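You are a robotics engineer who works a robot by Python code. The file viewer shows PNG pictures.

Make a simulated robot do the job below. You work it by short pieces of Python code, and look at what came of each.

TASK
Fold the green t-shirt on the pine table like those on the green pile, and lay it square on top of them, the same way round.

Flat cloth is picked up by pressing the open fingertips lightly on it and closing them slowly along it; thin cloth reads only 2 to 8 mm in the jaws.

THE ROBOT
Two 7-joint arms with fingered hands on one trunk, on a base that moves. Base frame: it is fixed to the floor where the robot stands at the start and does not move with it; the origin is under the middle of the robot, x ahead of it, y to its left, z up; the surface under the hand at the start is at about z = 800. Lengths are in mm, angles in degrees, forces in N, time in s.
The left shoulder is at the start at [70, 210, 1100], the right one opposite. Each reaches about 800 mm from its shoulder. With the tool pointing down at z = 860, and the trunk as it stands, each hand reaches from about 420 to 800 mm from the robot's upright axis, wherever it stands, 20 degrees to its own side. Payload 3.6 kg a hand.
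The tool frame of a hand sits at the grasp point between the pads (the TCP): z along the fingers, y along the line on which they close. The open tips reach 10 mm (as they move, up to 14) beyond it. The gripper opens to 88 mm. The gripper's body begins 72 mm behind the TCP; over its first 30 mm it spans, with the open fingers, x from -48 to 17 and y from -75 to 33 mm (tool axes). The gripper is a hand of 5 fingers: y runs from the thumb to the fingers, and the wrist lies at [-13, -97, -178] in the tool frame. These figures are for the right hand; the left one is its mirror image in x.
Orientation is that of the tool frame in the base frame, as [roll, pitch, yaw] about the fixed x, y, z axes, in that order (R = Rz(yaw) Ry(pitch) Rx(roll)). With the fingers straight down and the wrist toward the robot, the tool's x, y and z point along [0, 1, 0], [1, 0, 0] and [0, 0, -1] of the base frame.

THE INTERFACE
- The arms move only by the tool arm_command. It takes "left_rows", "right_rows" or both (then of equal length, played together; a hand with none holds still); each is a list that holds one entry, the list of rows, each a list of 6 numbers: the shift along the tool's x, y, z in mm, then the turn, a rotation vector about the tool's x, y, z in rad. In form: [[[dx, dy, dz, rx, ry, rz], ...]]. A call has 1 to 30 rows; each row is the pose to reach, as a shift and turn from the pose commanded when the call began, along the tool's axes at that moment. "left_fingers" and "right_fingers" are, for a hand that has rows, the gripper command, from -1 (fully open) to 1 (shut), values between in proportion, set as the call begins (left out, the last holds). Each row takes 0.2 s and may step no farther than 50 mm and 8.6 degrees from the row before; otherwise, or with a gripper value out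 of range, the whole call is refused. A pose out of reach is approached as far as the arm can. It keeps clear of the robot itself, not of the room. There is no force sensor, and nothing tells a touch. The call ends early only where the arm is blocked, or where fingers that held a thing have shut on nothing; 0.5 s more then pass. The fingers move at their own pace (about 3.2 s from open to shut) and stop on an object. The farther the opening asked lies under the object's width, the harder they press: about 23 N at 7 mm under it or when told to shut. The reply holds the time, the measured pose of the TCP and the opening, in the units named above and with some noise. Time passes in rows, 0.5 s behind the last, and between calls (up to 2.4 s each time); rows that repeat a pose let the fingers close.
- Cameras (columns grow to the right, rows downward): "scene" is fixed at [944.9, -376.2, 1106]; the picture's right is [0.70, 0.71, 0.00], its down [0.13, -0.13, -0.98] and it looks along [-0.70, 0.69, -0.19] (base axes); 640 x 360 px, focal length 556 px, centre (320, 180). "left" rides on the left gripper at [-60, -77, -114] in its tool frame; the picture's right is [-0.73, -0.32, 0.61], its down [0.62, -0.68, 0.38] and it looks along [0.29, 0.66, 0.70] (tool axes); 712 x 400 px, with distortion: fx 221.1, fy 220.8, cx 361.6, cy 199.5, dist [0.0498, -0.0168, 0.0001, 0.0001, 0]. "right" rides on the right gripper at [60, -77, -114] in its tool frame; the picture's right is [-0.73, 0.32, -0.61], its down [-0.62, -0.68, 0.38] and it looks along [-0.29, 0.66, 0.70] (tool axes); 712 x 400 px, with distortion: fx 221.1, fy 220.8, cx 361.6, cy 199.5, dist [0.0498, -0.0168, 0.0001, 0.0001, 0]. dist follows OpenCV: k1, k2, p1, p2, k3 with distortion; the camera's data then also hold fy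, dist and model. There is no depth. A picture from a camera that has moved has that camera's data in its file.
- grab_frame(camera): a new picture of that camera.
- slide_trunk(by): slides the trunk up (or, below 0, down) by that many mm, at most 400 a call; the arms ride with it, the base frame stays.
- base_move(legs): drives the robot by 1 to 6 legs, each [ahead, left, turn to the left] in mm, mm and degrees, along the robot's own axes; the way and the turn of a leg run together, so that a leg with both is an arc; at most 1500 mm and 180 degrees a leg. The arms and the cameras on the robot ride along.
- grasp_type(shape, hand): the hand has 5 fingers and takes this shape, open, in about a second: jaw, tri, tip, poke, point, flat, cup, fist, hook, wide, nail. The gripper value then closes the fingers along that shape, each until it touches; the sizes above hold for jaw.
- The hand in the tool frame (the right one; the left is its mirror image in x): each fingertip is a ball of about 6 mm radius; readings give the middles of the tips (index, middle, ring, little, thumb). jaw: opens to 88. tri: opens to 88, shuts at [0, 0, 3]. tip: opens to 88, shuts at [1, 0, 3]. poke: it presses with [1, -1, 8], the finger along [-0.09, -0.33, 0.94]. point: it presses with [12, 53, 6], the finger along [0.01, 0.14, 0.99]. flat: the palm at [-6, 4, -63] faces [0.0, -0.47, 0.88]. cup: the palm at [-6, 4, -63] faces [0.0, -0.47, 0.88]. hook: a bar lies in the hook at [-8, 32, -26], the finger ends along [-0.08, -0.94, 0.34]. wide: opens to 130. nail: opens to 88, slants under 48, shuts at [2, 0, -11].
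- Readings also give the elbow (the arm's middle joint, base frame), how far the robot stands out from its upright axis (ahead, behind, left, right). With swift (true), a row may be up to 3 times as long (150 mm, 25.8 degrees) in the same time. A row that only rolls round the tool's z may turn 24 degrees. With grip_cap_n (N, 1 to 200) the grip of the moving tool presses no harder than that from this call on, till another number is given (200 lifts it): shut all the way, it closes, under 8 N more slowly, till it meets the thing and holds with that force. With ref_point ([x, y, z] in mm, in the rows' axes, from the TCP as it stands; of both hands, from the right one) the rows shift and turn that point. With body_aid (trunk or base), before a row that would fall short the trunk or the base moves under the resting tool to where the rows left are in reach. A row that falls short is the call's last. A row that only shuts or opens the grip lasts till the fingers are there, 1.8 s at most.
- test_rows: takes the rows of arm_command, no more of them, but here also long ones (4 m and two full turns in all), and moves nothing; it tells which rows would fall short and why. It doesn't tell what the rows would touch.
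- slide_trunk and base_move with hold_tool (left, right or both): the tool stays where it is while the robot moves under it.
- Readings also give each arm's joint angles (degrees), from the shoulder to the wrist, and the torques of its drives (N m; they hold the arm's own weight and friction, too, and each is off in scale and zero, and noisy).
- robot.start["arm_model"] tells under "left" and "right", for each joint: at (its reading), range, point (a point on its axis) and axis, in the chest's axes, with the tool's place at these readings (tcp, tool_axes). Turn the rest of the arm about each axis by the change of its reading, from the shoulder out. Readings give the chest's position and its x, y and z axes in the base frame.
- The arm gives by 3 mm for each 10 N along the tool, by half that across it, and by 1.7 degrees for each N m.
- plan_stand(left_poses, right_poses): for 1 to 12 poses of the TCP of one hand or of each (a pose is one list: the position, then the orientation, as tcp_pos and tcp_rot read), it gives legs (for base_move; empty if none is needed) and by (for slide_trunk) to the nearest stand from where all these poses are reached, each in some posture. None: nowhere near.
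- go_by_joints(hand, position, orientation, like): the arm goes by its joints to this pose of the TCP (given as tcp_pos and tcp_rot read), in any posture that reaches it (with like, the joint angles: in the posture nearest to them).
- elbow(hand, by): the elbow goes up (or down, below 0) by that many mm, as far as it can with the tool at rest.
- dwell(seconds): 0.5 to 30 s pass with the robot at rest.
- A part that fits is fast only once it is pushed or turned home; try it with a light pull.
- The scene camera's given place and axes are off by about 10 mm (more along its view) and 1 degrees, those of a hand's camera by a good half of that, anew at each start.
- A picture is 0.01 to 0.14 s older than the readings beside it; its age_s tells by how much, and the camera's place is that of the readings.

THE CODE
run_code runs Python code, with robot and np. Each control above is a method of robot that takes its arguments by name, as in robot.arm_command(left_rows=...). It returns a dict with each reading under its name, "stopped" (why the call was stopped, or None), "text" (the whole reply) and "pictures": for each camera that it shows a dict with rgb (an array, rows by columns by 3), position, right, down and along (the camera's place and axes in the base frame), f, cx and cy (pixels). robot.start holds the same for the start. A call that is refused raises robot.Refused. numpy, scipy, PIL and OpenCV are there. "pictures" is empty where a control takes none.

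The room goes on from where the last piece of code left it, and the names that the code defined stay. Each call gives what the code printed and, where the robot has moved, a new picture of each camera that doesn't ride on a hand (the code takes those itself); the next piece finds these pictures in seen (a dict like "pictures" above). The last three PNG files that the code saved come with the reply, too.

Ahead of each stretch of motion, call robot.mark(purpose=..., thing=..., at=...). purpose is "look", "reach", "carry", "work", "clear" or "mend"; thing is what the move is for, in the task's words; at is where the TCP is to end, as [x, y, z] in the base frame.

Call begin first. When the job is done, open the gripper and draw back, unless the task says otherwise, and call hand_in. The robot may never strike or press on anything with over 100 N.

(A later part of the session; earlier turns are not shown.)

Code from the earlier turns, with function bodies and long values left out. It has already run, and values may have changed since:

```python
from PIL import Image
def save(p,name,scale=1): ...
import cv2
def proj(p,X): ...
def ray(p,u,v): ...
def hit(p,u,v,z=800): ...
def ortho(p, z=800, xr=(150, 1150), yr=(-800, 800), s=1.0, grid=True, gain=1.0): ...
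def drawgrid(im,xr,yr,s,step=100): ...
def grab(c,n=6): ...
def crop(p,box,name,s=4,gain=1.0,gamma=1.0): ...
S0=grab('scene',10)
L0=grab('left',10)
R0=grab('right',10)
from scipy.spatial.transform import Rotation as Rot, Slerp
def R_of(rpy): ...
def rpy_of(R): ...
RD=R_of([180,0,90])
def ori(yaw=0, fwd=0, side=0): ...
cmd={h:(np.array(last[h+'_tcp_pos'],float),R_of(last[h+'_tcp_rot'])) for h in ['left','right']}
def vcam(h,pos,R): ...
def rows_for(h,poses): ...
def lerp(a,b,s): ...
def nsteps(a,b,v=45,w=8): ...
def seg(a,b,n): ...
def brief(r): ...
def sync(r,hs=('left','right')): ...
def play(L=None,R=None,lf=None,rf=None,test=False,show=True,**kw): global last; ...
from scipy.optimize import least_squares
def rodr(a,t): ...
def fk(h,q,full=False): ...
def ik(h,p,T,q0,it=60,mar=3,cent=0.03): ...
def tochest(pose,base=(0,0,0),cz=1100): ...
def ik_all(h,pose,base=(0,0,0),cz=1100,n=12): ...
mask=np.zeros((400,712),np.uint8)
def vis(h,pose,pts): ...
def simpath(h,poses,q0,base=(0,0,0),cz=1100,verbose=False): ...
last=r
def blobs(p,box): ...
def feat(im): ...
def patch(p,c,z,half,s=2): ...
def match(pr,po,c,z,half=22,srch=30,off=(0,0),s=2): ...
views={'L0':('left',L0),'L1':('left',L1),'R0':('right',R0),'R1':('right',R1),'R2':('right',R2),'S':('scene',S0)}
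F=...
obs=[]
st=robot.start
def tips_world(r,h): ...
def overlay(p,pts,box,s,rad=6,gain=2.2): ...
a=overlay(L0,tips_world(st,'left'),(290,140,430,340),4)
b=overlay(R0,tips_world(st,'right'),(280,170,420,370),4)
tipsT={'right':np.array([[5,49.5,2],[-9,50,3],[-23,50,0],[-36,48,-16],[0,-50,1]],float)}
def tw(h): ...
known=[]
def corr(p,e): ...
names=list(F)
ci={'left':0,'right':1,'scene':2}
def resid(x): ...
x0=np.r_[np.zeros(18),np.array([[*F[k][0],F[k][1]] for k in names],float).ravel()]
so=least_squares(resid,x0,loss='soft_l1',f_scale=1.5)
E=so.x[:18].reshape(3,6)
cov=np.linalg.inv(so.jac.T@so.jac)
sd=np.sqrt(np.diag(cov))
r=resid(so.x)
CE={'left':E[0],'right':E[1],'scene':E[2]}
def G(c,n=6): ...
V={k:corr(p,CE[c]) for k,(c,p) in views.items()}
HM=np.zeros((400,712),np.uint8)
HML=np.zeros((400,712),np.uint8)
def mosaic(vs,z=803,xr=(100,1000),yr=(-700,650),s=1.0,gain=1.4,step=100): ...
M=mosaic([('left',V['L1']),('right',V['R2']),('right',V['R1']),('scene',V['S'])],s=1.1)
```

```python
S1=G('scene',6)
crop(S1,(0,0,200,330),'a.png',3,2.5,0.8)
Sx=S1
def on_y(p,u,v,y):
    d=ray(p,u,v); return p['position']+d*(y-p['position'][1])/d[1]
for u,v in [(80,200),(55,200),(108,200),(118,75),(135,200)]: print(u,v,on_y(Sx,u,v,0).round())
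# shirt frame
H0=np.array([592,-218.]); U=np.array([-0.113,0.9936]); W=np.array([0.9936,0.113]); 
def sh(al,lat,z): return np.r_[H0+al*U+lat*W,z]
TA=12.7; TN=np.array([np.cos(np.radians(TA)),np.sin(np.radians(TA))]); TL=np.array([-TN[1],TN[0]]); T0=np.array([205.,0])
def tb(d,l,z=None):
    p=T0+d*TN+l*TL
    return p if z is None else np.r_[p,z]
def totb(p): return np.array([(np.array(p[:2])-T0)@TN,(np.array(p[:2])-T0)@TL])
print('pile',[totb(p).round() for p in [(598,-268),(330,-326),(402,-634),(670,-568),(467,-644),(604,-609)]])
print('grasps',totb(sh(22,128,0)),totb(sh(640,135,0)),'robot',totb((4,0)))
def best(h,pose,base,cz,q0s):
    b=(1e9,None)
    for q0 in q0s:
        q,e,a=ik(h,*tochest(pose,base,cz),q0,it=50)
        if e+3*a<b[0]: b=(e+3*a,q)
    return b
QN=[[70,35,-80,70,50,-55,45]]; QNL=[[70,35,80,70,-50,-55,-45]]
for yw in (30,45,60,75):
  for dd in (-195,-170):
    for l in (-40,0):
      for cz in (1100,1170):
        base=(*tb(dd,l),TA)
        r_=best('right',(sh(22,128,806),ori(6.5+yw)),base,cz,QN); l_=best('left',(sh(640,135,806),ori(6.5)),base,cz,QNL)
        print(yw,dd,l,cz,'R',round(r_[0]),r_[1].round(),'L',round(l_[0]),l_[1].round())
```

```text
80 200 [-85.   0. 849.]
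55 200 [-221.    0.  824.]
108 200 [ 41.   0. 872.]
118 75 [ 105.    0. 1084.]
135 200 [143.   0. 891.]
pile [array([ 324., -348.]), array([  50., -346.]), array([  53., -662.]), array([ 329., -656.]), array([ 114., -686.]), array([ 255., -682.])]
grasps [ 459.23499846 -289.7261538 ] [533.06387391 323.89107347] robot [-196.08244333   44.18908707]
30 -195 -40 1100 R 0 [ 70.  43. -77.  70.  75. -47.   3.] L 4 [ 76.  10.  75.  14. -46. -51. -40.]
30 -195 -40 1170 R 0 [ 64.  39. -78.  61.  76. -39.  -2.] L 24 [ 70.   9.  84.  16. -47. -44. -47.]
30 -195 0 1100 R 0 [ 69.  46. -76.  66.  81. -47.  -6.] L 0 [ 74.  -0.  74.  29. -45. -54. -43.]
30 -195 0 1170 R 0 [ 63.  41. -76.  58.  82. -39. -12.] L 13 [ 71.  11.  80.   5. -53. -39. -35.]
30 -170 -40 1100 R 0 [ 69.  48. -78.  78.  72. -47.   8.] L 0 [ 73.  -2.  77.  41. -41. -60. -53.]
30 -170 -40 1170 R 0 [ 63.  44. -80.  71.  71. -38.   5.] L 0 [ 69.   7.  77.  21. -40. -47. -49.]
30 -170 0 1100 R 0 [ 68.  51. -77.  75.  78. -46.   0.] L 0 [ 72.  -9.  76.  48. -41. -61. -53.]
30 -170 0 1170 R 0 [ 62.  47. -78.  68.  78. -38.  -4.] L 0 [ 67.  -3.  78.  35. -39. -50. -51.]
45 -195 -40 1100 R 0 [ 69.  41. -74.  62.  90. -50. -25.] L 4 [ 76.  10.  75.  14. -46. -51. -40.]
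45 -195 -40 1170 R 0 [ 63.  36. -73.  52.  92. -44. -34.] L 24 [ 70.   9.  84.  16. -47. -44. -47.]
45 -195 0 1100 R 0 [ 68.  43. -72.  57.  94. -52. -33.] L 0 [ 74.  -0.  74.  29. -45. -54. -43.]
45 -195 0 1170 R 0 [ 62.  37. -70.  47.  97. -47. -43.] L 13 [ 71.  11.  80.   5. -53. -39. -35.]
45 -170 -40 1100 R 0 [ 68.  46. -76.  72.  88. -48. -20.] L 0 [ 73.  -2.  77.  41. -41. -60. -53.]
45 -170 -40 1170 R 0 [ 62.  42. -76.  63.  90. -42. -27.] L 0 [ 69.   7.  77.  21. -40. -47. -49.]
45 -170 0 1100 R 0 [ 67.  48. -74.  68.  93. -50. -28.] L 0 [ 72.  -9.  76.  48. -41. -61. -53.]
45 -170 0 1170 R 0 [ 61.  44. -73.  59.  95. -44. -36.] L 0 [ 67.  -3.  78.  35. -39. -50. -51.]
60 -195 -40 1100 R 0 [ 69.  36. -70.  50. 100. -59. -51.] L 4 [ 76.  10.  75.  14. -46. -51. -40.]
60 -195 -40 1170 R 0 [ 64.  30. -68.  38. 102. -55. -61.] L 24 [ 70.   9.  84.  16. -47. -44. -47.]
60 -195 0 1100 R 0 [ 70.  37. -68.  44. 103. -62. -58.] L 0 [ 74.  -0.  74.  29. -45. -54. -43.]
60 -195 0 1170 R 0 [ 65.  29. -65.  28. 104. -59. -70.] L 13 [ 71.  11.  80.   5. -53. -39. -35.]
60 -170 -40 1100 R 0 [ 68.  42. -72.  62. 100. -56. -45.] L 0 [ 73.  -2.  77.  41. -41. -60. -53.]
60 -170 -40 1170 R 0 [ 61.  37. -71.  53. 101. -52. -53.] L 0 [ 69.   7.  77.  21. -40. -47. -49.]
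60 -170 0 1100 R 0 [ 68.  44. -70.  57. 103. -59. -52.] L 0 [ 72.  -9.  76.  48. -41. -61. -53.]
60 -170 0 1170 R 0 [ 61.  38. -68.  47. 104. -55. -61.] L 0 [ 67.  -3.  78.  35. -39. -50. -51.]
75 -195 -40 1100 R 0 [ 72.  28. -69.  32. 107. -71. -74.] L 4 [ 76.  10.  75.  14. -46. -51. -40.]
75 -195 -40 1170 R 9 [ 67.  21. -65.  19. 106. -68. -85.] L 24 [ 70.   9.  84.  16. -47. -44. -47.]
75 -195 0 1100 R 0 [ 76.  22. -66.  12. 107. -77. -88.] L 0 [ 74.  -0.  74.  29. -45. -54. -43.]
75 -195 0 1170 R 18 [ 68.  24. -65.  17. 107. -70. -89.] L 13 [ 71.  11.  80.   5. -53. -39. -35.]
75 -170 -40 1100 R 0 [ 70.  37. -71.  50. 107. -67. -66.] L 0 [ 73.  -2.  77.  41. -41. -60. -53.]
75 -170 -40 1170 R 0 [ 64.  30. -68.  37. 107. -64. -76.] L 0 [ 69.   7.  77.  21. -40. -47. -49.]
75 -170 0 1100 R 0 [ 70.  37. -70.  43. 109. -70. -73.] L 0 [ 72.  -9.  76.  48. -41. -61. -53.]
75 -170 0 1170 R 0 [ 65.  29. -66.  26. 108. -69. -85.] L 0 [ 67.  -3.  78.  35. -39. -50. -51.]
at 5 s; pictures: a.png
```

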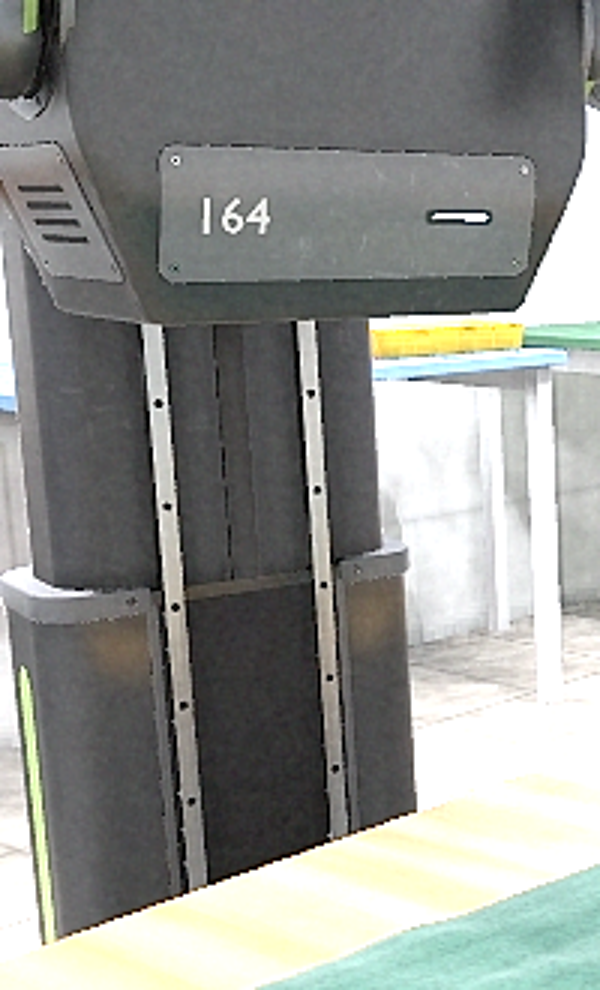

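```python
def tori(yaw=0,tilt=0,roll=0):
    # table-frame orientation: yaw of the pinch, then tilt forward about the table's long axis, roll about the depth axis (+: fingers toward +l)
    return Rot.from_euler('z',TA,degrees=True)*Rot.from_euler('y',-tilt,degrees=True)*Rot.from_euler('x',roll,degrees=True)*Rot.from_euler('z',yaw,degrees=True)*RD
def TP(d,l,z,yaw=0,tilt=0,roll=0): return (tb(d,l,z),tori(yaw,tilt,roll))
def chain(ws,v=45,w=8):
    out=[]
    for a,b in zip(ws[:-1],ws[1:]): out+=seg(a,b,nsteps(a,b,v,w))
    return out
QN=[70,40,-80,70,50,-55,45]
for cz in (1130,1200):
  for dd in (-150,-130):
    base=(*tb(dd,35),TA)
    Lw=[TP(533,324,806,-6),TP(533,335,1000,0,20),TP(560,355,1200,0,45),TP(600,370,1350,0,55),TP(450,378,1190,0,45),TP(300,378,1040,0,35)]
    Rw=[TP(459,-290,806,54),TP(480,-280,1000,60,20),TP(540,-263,1200,60,45),TP(600,-248,1350,60,55),TP(450,-240,1190,60,45),TP(300,-240,1040,60,35)]
    for h,ws in (('left',Lw),('right',Rw)):
        q0=best(h,ws[0],base,cz,[QN])[1]
        w,Q=simpath(h,chain(ws),q0,base,cz)
        print(cz,dd,h,round(w,1),'q0',q0.round(),'min',Q.min(0).round(),'max',Q.max(0).round())
    base=(*tb(-380,35),TA)
    for h,ws in (('left',[TP(300,378,1040,0,35),TP(52,378,815,0,30)]),('right',[TP(300,-240,1040,60,35),TP(52,-240,815,60,30)])):
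        q0=best(h,ws[0],base,cz,[QN])[1]
        w,Q=simpath(h,chain(ws),q0,base,cz)
        print('   back',h,round(w,1),'q0',q0.round(),'end',Q[-1].round())
```

```text
1130 -150 left 1.8 q0 [ 68.  39. -78.  59.  65. -44.  19.] min [ 69.  39. -77.  56.  24. -51.  20.] max [104. 105. -61. 142.  60. -37.  76.]
1130 -150 right 15.1 q0 [ 63.  48. -69.  57. 106. -58. -58.] min [ 65.  23. -68.  21.  94. -60. -84.] max [113.  95. -54. 132. 105. -33. -33.]
   back left 0.0 q0 [ 75.  62. -70.  93.  35. -38.  51.] end [ 28.  88. -76. 127. -36. -45. 117.]
   back right 0.0 q0 [ 82.  54. -71.  77. 102. -43. -57.] end [ 36.  86. -72. 122.  36.  -6.   1.]
1130 -130 left 18.0 q0 [ 67.  43. -78.  67.  62. -45.  24.] min [ 61.  43. -77.  64.  23. -52.  25.] max [103. 109. -61. 142.  58. -34.  79.]
1130 -130 right 0.0 q0 [ 62.  52. -71.  65. 106. -55. -55.] min [ 64.  25. -69.  24.  95. -61. -81.] max [113.  99. -54. 136. 105. -31. -33.]
   back left 0.0 q0 [ 75.  62. -70.  93.  35. -38.  51.] end [ 28.  88. -76. 127. -36. -45. 117.]
   back right 0.0 q0 [ 82.  54. -71.  77. 102. -43. -57.] end [ 36.  86. -72. 122.  36.  -6.   1.]
1200 -150 left 0.0 q0 [ 63.  32. -78.  46.  67. -36.  13.] min [ 52.  39. -78.  59.  -6. -45.  24.] max [ 94. 102. -58. 140.  59. -34.  98.]
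1200 -150 right 0.0 q0 [ 57.  40. -66.  44. 108. -55. -69.] min [ 54.  31. -66.  39.  82. -56. -78.] max [101.  95. -50. 132. 106. -20. -30.]
   back left 0.0 q0 [ 66.  61. -70.  91.  22. -32.  61.] end [ 10.  78. -63. 115. -47. -44. 121.]
   back right 0.0 q0 [ 75.  54. -73.  77. 105. -35. -62.] end [ 11.  76. -52. 112.  44.  -4. -17.]
1200 -130 left 7.6 q0 [ 61.  38. -79.  56.  62. -36.  21.] min [ 50.  43. -78.  67. -10. -46.  30.] max [ 92. 106. -57. 142.  55. -37. 102.]
1200 -130 right 0.0 q0 [ 55.  46. -68.  54. 108. -52. -64.] min [ 54.  37. -67.  50.  82. -55. -71.] max [ 98.  99. -51. 136. 106. -17. -30.]
   back left 0.0 q0 [ 66.  61. -70.  91.  22. -32.  61.] end [ 10.  78. -63. 115. -47. -44. 121.]
   back right 0.0 q0 [ 75.  54. -73.  77. 105. -35. -62.] end [ 11.  76. -52. 112.  44.  -4. -17.]
at 5 s; pictures: none, as the robot has not moved
```

```python
def drive(d,l,head=TA,**kw):
    global last
    x,y,hd=last['robot x, y, heading']; t=tb(d,l)-[x,y]; dh=head-hd
    a=np.radians(hd+dh/2); leg=[float(t@[np.cos(a),np.sin(a)]),float(t@[-np.sin(a),np.cos(a)]),float(dh)]
    r=robot.base_move(legs=[leg],**kw); last=r; brief(r); print('  base in table frame',totb(r['robot x, y, heading']).round(1))
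    if r['stopped']: print(r['text'])
    sync(r); return r
gL=(sh(642,135,806),ori(6.5)); gR=(sh(22,128,806),ori(6.5+60))
robot.mark(purpose='reach',thing='green t-shirt',at=[float(v) for v in gR[0].round()])
drive(-140,35)
preL=(gL[0]+[0,0,60],gL[1]); preR=(gR[0]+[0,0,60],gR[1])
n=max(nsteps(cmd['left'],preL),nsteps(cmd['right'],preR))
t=play(L=seg(cmd['left'],preL,n),R=seg(cmd['right'],preR,n),test=True)
L3=G('left'); R3=G('right')
Image.fromarray(mosaic([('left',L3),('right',R3)],s=1.0)).save('a.png')
```

```text
t 7.0 stopped None
  left [447.5, 387.1, 1176.2] [180.0, 0.0, 102.5] w 87.7 q [-10.9, 119.5, 27.1, 120.7, 95.5, -59.5, 47.7] elbow [78.0, 490.0, 1355.0]
  right [561.4, -387.8, 1121.5] [-174.0, 11.9, 118.9] w 87.7 q [118.3, 98.3, -94.9, 110.1, 85.9, -81.1, -7.9] elbow [226.0, -490.0, 1191.0]
  base [57.8, 2.0, 12.5] chest [58.5, 2.7, 1200.7]
  base in table frame [-143.2   34.3]
left hand would fall short: row 8, 9 (row 8: joint 1, 2 at its end (1 is at the shoulder); short by 24.0 mm and 0.0 degrees; another posture of the arm reaches the last pose; with body_aid the robot looks for a place from which the rows are in reach)
left fingertips at the last pose, as now bent (base frame): [[702.0, 436.0, 864.0], [702.0, 450.0, 863.0], [700.0, 464.0, 866.0], [697.0, 477.0, 882.0], [603.0, 430.0, 865.0]]
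right fingertips at the last pose, as now bent (base frame): [[733.0, -135.0, 863.0], [746.0, -139.0, 862.0], [759.0, -145.0, 865.0], [770.0, -152.0, 881.0], [698.0, -227.0, 864.0]]
at 7 s; pictures: scene, a.png
```

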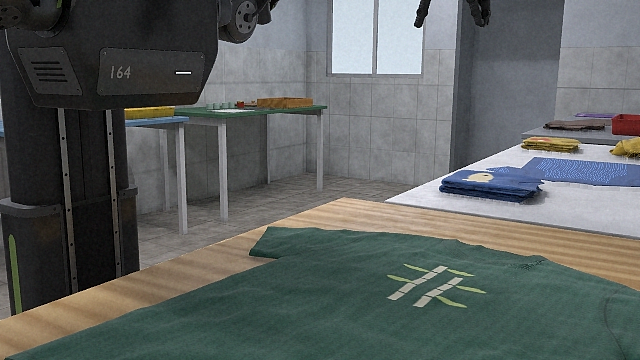

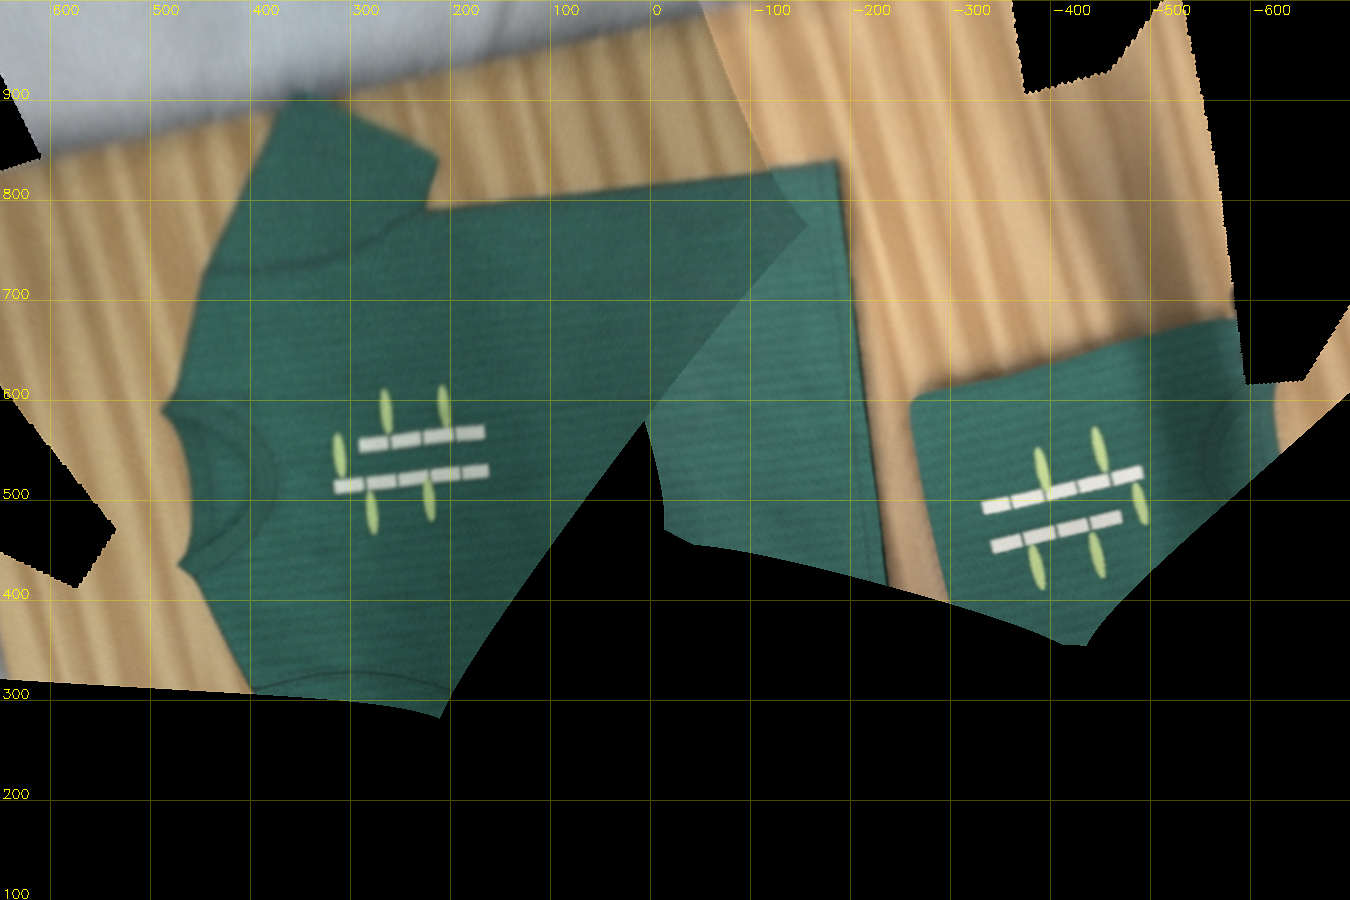

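```python
def curbase(): return tuple(last['robot x, y, heading']), last['chest position'][2]
mid=(gL[0]+[-15,0,120],gL[1])
b,cz=curbase(); e,q=best('left',mid,b,cz,[QN]); print(e,q.round())
robot.mark(purpose='reach',thing='green t-shirt, shoulder and hem on the far fold line',at=[float(v) for v in gL[0].round()])
r=robot.go_by_joints(hand='left',position=[float(v) for v in mid[0]],orientation=[float(v) for v in rpy_of(mid[1])],like=[float(v) for v in q]); last=r; brief(r); print(r['stopped']); sync(r,['left'])
preL=(gL[0]+[0,0,40],gL[1]); preR=(gR[0]+[0,0,40],gR[1])
n=max(nsteps(cmd['left'],preL),nsteps(cmd['right'],preR))
Lp=seg(cmd['left'],preL,n); Rp=seg(cmd['right'],preR,n)
t=play(L=Lp,R=Rp,test=True)
def wv(w): return float(1-2*w/88)
if 'every row is in reach' in t['text']:
    r=play(L=Lp,R=Rp,lf=wv(68),rf=wv(68)); print(r['left_fingertips'],r['right_fingertips']); print(r['left_joint torques'],r['right_joint torques'])
    L4=G('left'); R4=G('right')
    crop(L4,(0,0,712,400),'a.png',2,1.6); crop(R4,(0,0,712,400),'b.png',2,1.6)
    A=ortho(L4,803,(540,800),(330,560),3,False,1.6); B=ortho(R4,803,(620,880),(-290,-60),3,False,1.6)
    Image.fromarray(np.hstack([drawgrid(A,(540,800),(330,560),3,20),drawgrid(B,(620,880),(-290,-60),3,20)])).save('c.png')
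```

```text
2.2229244026833243e-13 [ 72.  46. -78.  72.  64. -50.  24.]
t 10.4 stopped None
  left [638.5, 435.1, 925.5] [-179.8, -0.1, 96.6] w 87.7 q [69.7, 46.9, -74.3, 73.3, 62.2, -52.1, 24.3] elbow [249.0, 471.0, 1129.0]
  right [562.4, -387.7, 1121.1] [-174.0, 11.9, 118.9] w 87.7 q [118.2, 98.4, -94.7, 110.2, 86.0, -81.1, -7.9] elbow [225.0, -490.0, 1191.0]
  base [57.8, 1.9, 12.5] chest [60.2, 3.0, 1200.9]
None
every row is in reach
left fingertips at the last pose, as now bent (base frame): [[703.0, 436.0, 845.0], [703.0, 450.0, 844.0], [701.0, 464.0, 847.0], [698.0, 476.0, 863.0], [604.0, 430.0, 845.0]]
right fingertips at the last pose, as now bent (base frame): [[733.0, -135.0, 843.0], [746.0, -139.0, 842.0], [759.0, -145.0, 845.0], [770.0, -152.0, 861.0], [698.0, -227.0, 844.0]]
t 12.8 stopped None
  left [653.5, 435.2, 846.9] [-179.9, -0.1, 96.6] w 68.0 q [63.5, 39.5, -74.7, 60.2, 61.1, -42.7, 20.1] elbow [268.0, 443.0, 1094.0]
  right [717.2, -182.1, 846.0] [-179.9, -0.2, 156.3] w 69.1 q [75.1, 48.9, -99.9, 57.7, 129.8, -45.1, -66.2] elbow [427.0, -348.0, 1139.0]
  base [57.8, 1.9, 12.5] chest [61.2, 3.5, 1200.6]
[[-5.1, 40.0, 3.1], [9.4, 40.3, 3.1], [23.8, 40.8, 0.5], [35.4, 41.0, -12.3], [-0.8, -40.9, 2.6]] [[5.1, 40.2, 3.4], [-9.7, 40.0, 3.0], [-23.2, 40.1, 0.1], [-35.1, 40.1, -12.3], [-0.3, -40.8, 3.5]]
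[14.79, 2.36, 5.14, 0.48, 0.01, 0.5, -0.02] [12.55, 1.64, 4.6, -0.57, 0.19, 0.13, -0.03]
at 13 s; pictures: scene, a.png, b.png, c.png
```

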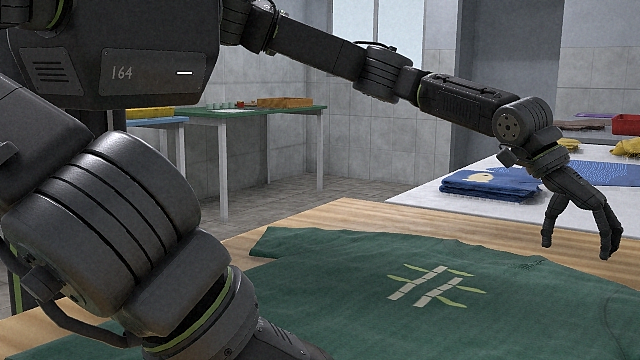

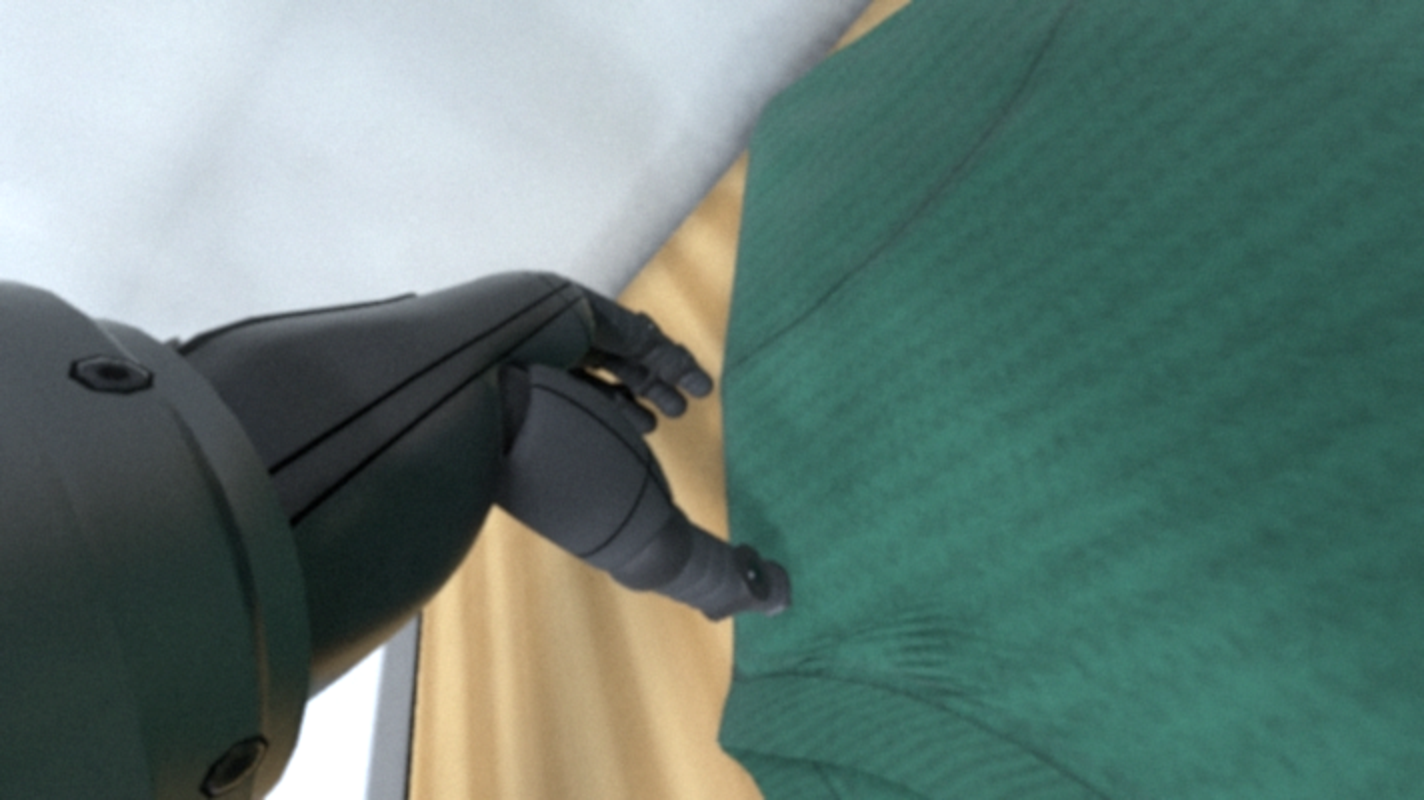

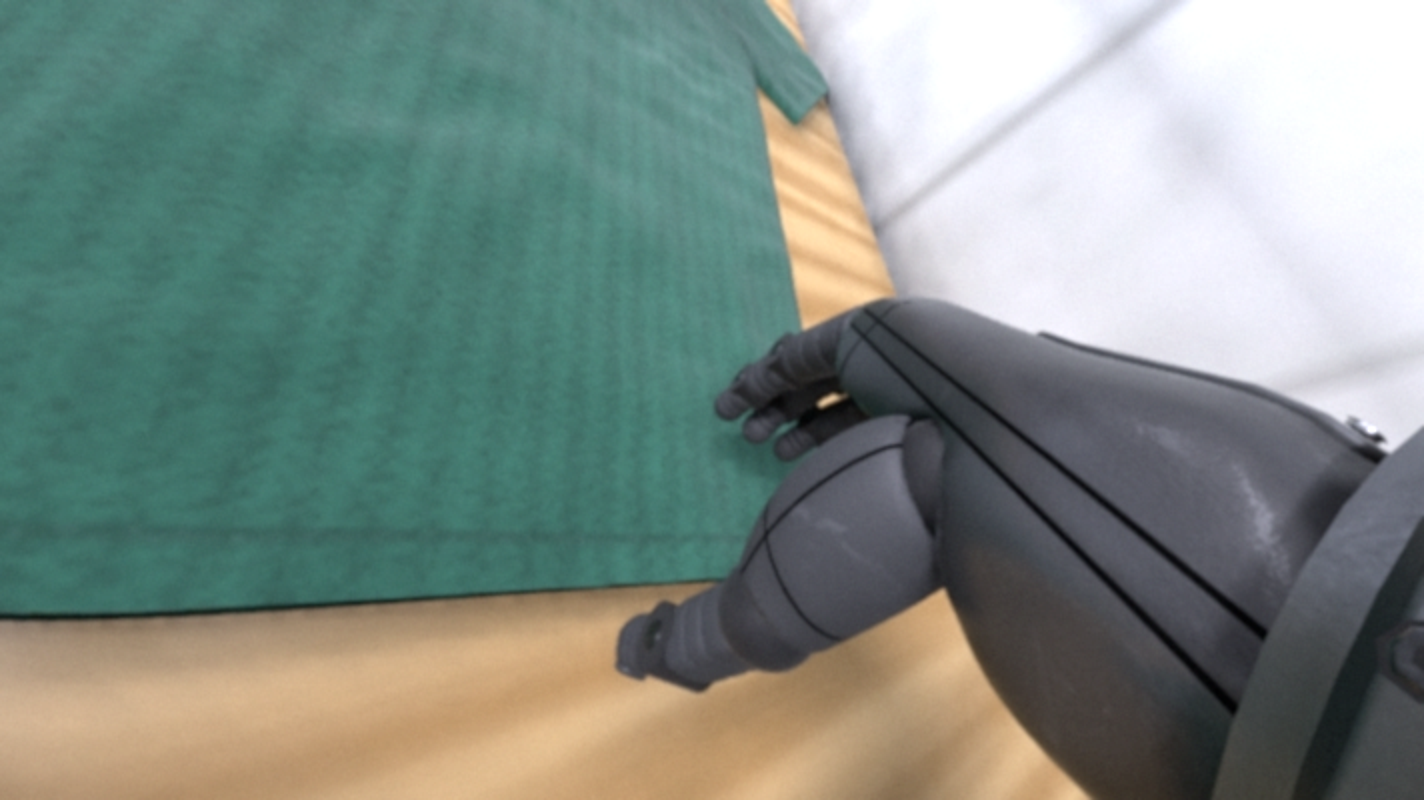

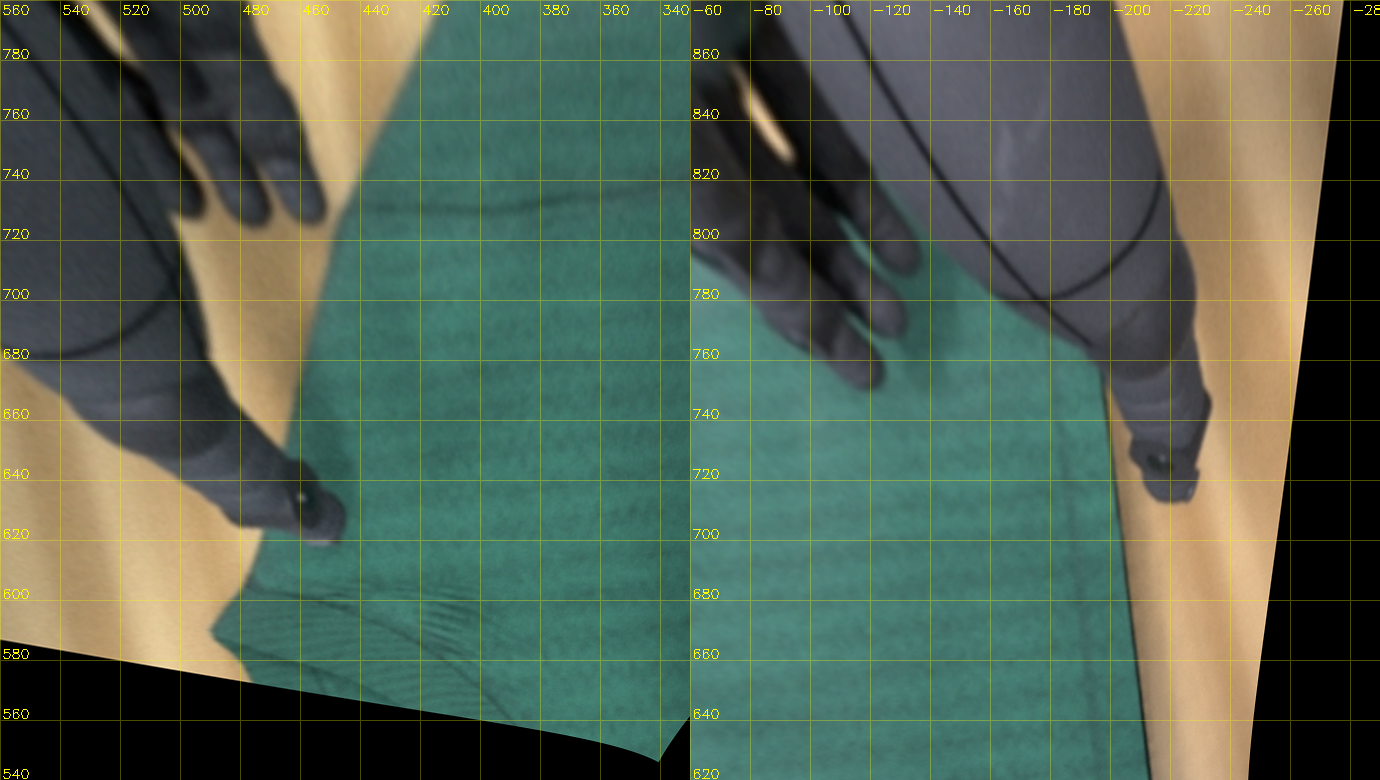

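```python
def avg(n=8):
    # mean readings at rest, from camera poses (no motion)
    out={}
    for h in ['left','right']:
        ps=[robot.grab_frame(camera=h)['pictures'][h] for i in range(n)]
        out[h]=np.mean([p['position'] for p in ps],0)
    return out
def rep(r):
    for h in ['left','right']:
        print(h,'err',(np.array(r[h+'_tcp_pos'])-cmd[h][0]).round(1),'pos',r[h+'_tcp_pos'],'w',r[h+'_gripper_width'],'tq',r[h+'_joint torques'])
        print('    tips',r[h+'_fingertips'])
gL=(np.array([653.5,432,810.]),gL[1]); gR=(np.array([717,-182,810.]),gR[1])
def down(g,zs): return [(np.r_[g[0][:2],z],g[1]) for z in zs]
zs=[830,818,813,810]
r=play(L=down(gL,zs),R=down(gR,zs),show=False); rep(r)
L5=G('left'); R5=G('right')
crop(L5,(250,130,480,360),'a.png',4,1.8); crop(R5,(240,150,470,380),'b.png',4,1.8)
```

```text
left err [0.6 0.8 1.5] pos [654.1, 432.8, 811.5] w 68.0 tq [14.37, 2.18, 4.17, 0.82, 0.03, 0.34, -0.01]
    tips [[-5.1, 40.0, 3.1], [9.4, 40.3, 3.1], [23.8, 40.8, 0.5], [35.4, 41.0, -12.3], [-0.1, -40.6, 3.0]]
right err [1.1 0.  0.9] pos [718.1, -182.0, 810.9] w 68.9 tq [10.56, 2.31, 2.98, -0.77, -0.05, -0.05, -0.05]
    tips [[5.1, 40.2, 3.4], [-8.8, 41.3, 3.2], [-23.2, 40.1, 0.1], [-35.1, 40.1, -12.3], [-0.3, -40.8, 3.5]]
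at 14 s; pictures: scene, a.png, b.png
```

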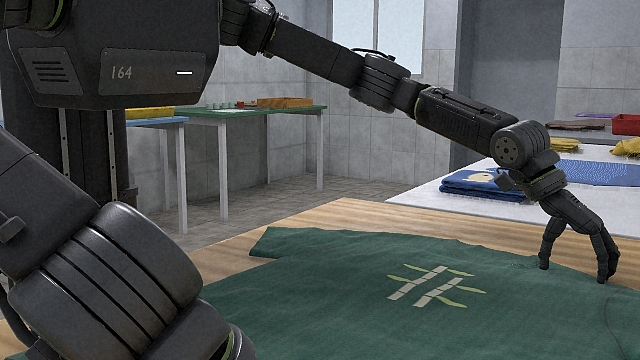

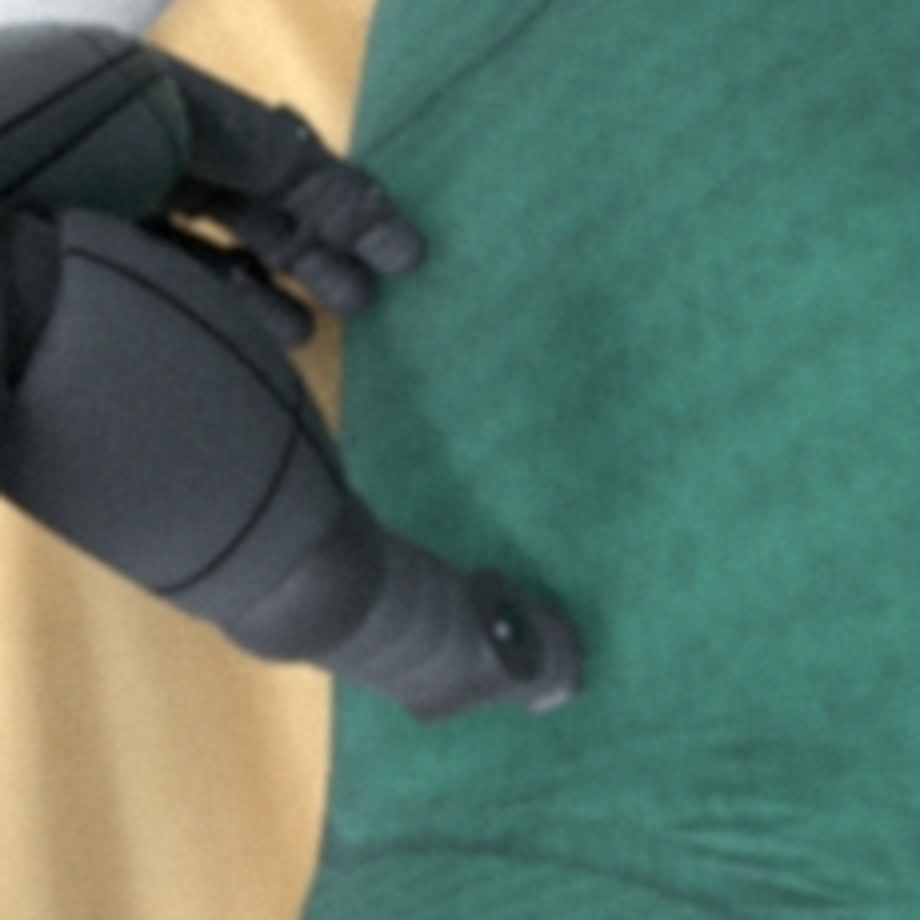

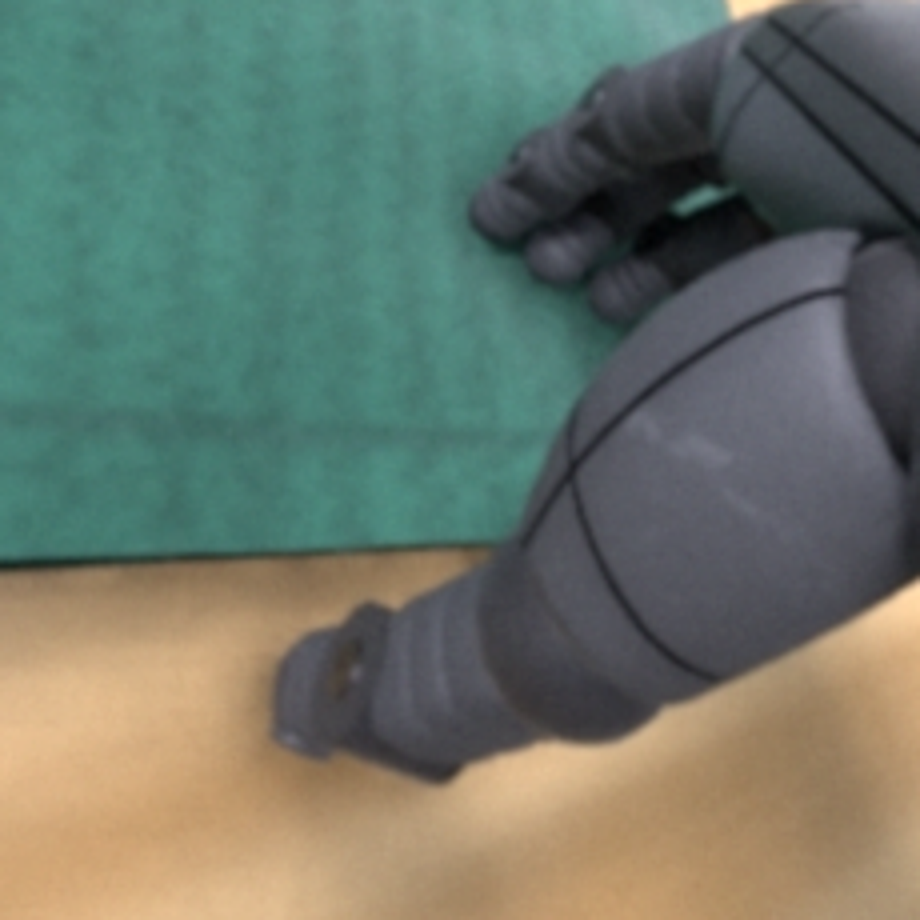

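```python
zs=[808,808]
r=play(L=down(gL,zs),R=down(gR,zs),lf=1.0,rf=1.0,show=False); rep(r); print(r['time'])
if r['left_gripper_width']>12 or r['right_gripper_width']>12:
    r=play(L=down(gL,[808]),R=down(gR,[808]),show=False); rep(r); print(r['time'])
L5=G('left'); R5=G('right')
crop(L5,(250,130,480,360),'a.png',4,1.8); crop(R5,(240,150,470,380),'b.png',4,1.8)
```

```text
left err [1.3 0.2 2.9] pos [654.8, 432.2, 810.9] w 51.7 tq [11.35, 2.66, 2.88, 0.13, -0.02, -0.19, -0.09]
    tips [[-5.0, 30.5, 3.0], [8.6, 30.1, 2.8], [23.3, 27.3, -0.4], [35.8, 30.3, -9.9], [-1.1, -33.7, 1.5]]
right err [1.3 0.9 2.6] pos [718.3, -181.1, 810.6] w 52.4 tq [9.74, 3.55, 1.62, -1.27, -0.53, -0.31, -0.08]
    tips [[5.0, 31.5, 3.4], [-9.5, 33.9, 3.3], [-22.8, 27.9, 0.3], [-34.9, 26.3, -9.6], [-0.3, -30.5, 2.8]]
15.1
left err [ 1.2 -0.1  3.3] pos [654.7, 431.9, 811.3] w 34.6 tq [11.51, 2.85, 2.49, -0.08, -0.12, -0.21, -0.11]
    tips [[-4.4, 20.7, 3.0], [8.8, 19.5, 2.5], [23.3, 15.1, -0.4], [36.1, 19.3, -10.4], [-0.3, -27.5, 3.2]]
right err [1.2 1.1 3. ] pos [718.2, -180.9, 811.0] w 35.8 tq [9.62, 3.96, 1.08, -1.48, -0.69, -0.27, -0.08]
    tips [[4.9, 25.8, 3.3], [-8.9, 27.8, 2.3], [-23.3, 14.5, -0.1], [-35.2, 14.0, -10.1], [0.4, -22.0, 3.2]]
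16.0
at 16 s; pictures: scene, a.png, b.png
```

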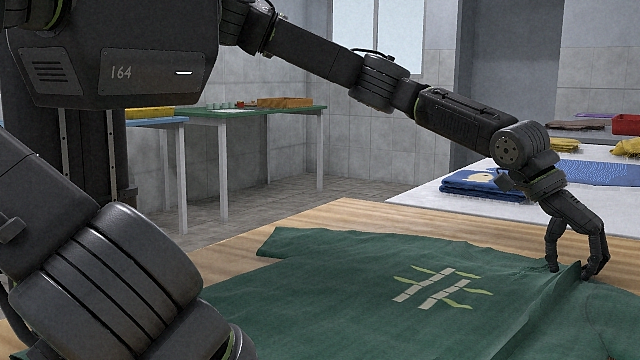

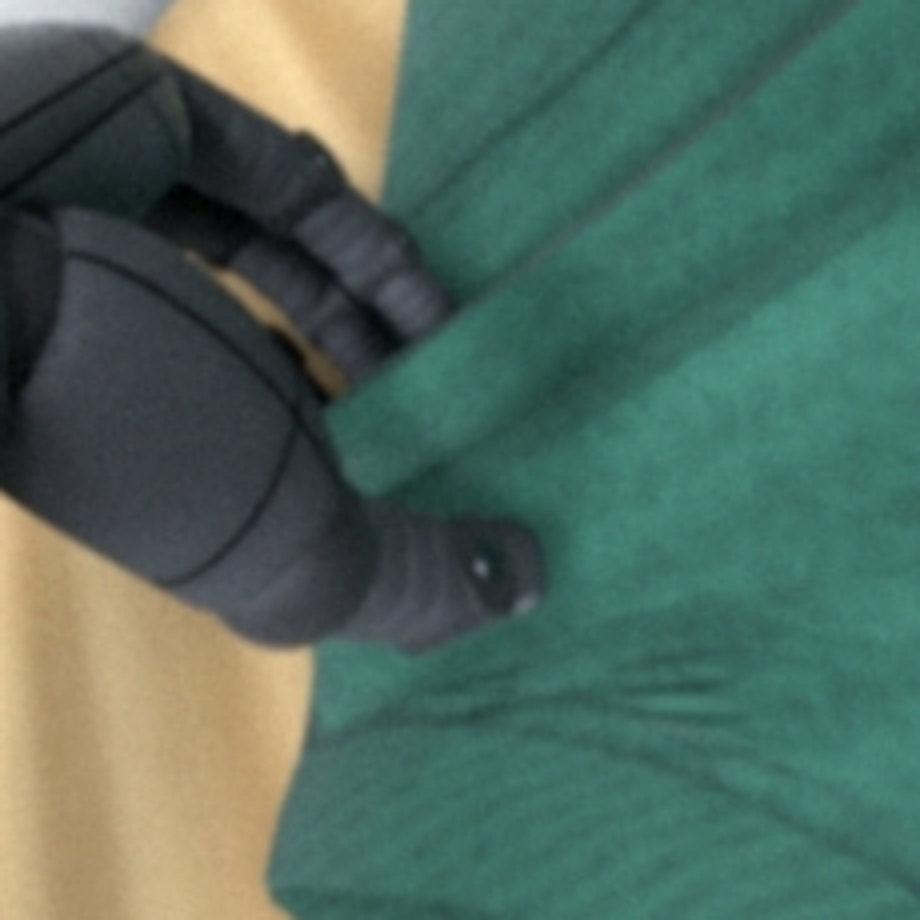

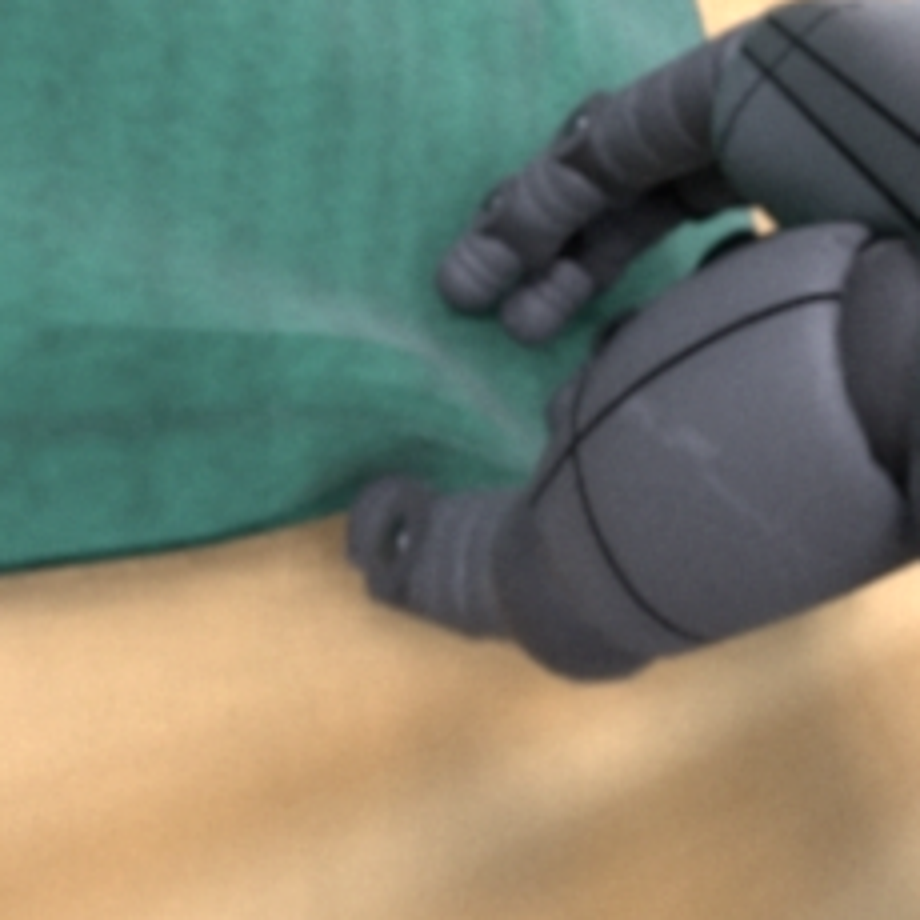

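```python
zs=[808.5,808.5,809,809,809.5,810]
r=play(L=down(gL,zs),R=down(gR,zs),show=False); rep(r); print(r['time'])
L5=G('left'); R5=G('right')
crop(L5,(200,60,560,400),'a.png',3,1.8); crop(R5,(140,60,500,400),'b.png',3,1.8)
```

```text
left err [ 0.7 -0.4  1.7] pos [654.2, 431.6, 811.7] w 0.0 tq [13.51, 3.09, 3.83, -0.42, -0.22, 0.15, -0.07]
    tips [[-5.6, 2.8, 3.8], [5.9, 1.8, 4.0], [23.2, -1.0, 1.1], [34.7, -0.3, -9.4], [-1.3, -11.1, 3.2]]
right err [0.5 1.3 1.4] pos [717.5, -180.7, 811.4] w 0.0 tq [11.28, 4.52, 2.11, -1.17, -0.52, 0.27, -0.1]
    tips [[7.1, 10.5, 3.1], [-10.5, 11.7, 2.7], [-22.9, 5.7, 0.7], [-35.5, 7.3, -10.2], [-1.2, 3.3, 1.5]]
20.1
at 20 s; pictures: scene, a.png, b.png
```

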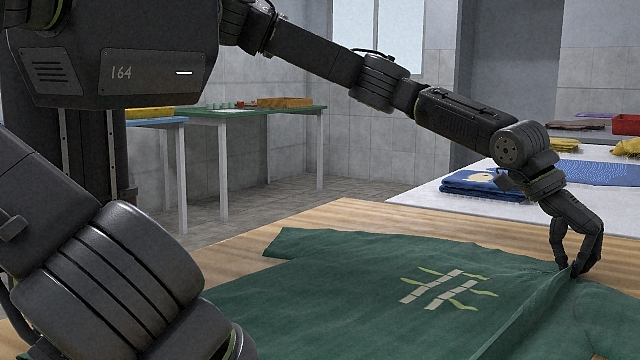

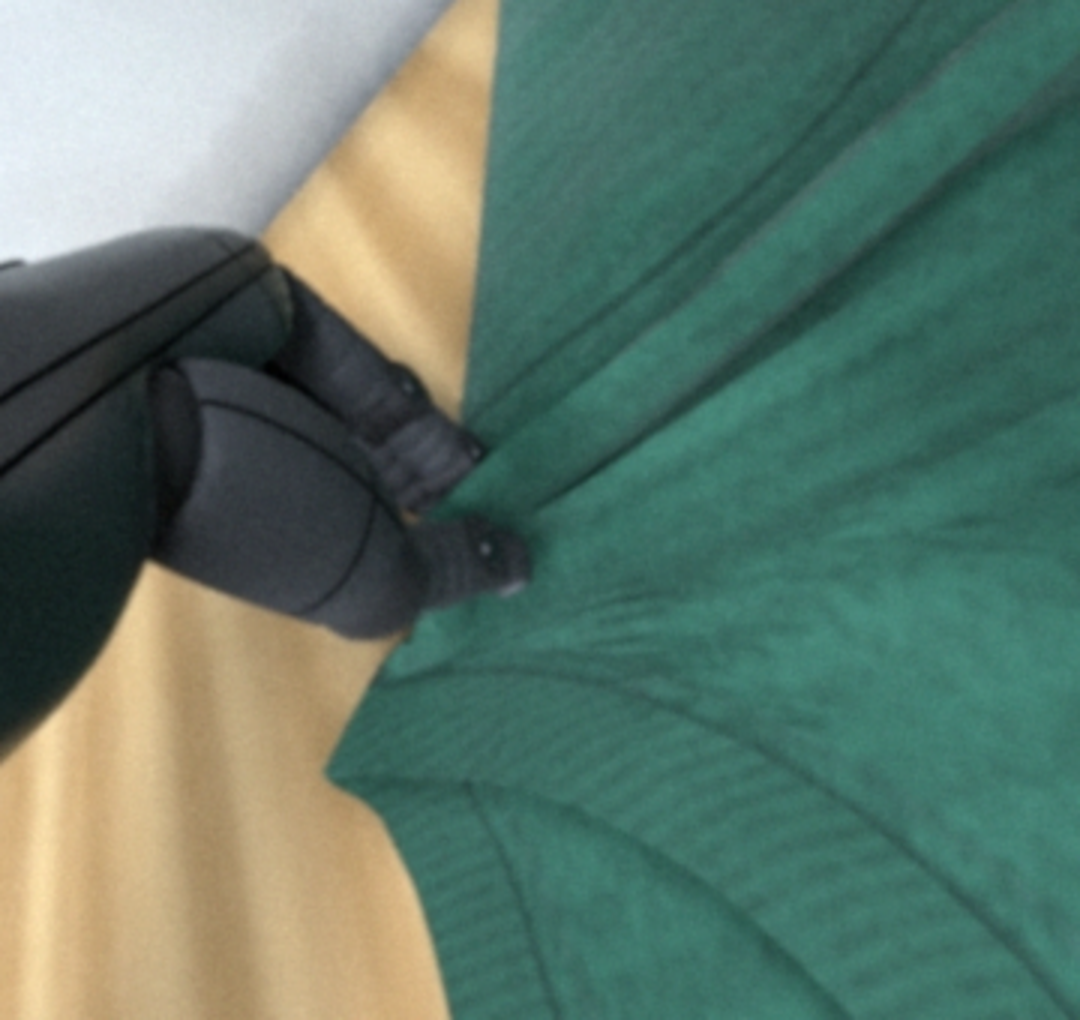

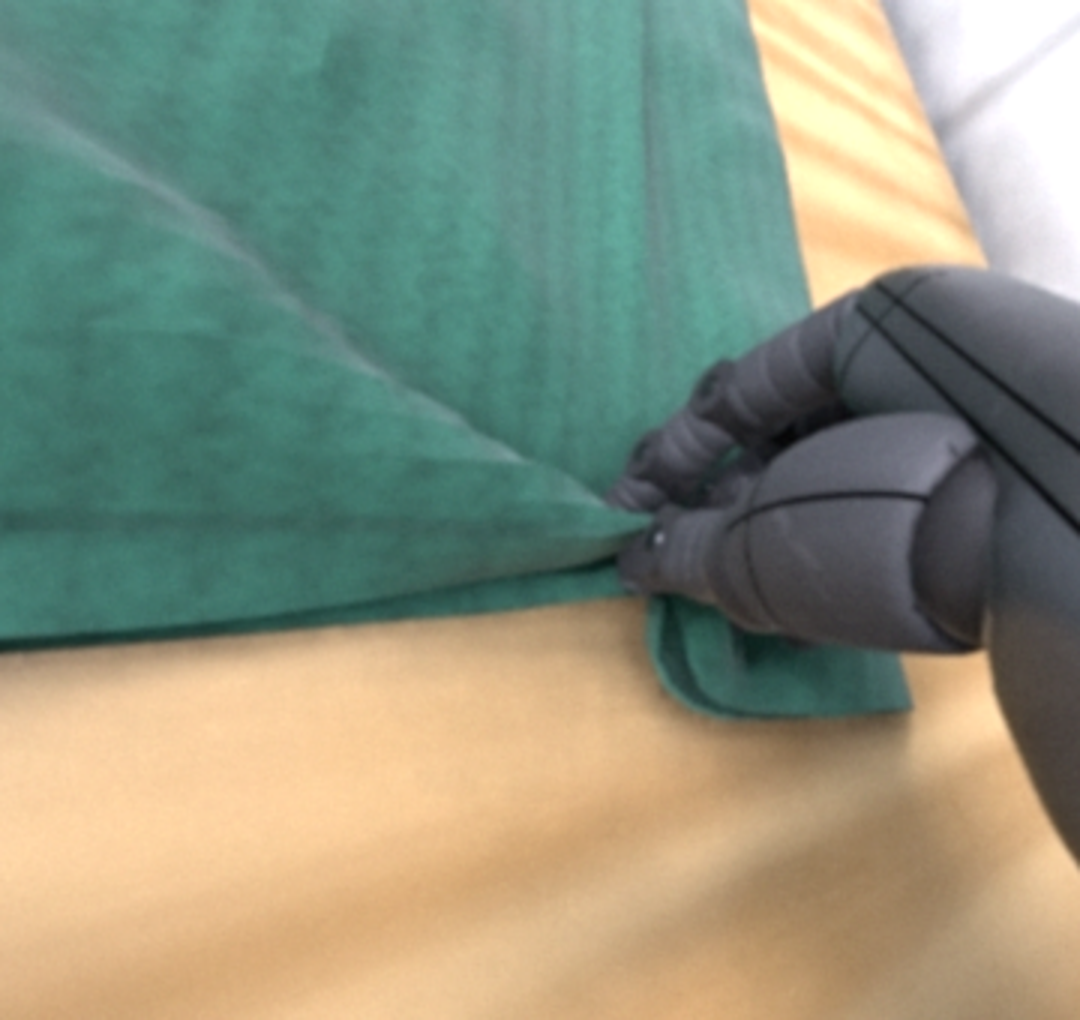

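```python
tl=totb(cmd['left'][0]); tr=totb(cmd['right'][0]); print(tl,tr,np.linalg.norm(tl-tr))
SP=float(np.linalg.norm(tl-tr))
def pair(d,l,z,ang,tilt,sp=None,yl=0,yr=60):
    # centre (d,l), ang: turn of the line between the hands against the table's long axis
    sp=sp or SP
    v=np.array([np.sin(np.radians(ang)),np.cos(np.radians(ang))])*sp/2
    return TP(d+v[0],l+v[1],z,yl-ang,tilt),TP(d-v[0],l-v[1],z,yr-ang,tilt)
c=(tl+tr)/2; ang0=np.degrees(np.arctan2(tl[0]-tr[0],tl[1]-tr[1])); print(c,ang0)
robot.mark(purpose='work',thing='green t-shirt: lift by the far fold line',at=[float(v) for v in pair(600,60,1350,0,50)[1][0].round()])
ws=[pair(c[0],c[1],z,ang0,t_,SP-2) for z,t_ in [(818,0),(833,1),(855,3),(880,5)]]
r=play(L=[w[0] for w in ws],R=[w[1] for w in ws],show=False); rep(r)
L5=G('left'); R5=G('right')
crop(L5,(0,0,712,400),'a.png',2,1.8); crop(R5,(0,0,712,400),'b.png',2,1.8)
```

```text
[532.50080324 322.82990033] [ 459.46167731 -290.10854363] 617.2748577416709
[495.98124027  16.36067835] 6.795450745188132
left err [ 0.8 -0.1  0.5] pos [654.4, 430.9, 880.5] w 0.0 tq [15.14, 3.82, 5.55, 0.06, -0.2, 0.42, -0.08]
    tips [[-5.6, 2.8, 3.8], [8.0, 3.2, 4.1], [23.2, -3.0, 1.0], [34.7, -0.3, -9.4], [-1.1, -9.8, 2.7]]
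right err [ 1.1  0.  -0.7] pos [718.0, -181.0, 879.3] w 0.0 tq [11.9, 2.49, 5.12, -1.2, 0.08, 0.16, -0.08]
    tips [[8.8, 11.0, 3.1], [-10.5, 12.7, 3.2], [-22.9, 5.7, 0.7], [-35.5, 7.3, -10.2], [-1.2, 3.3, 1.5]]
at 22 s; pictures: scene, a.png, b.png
```

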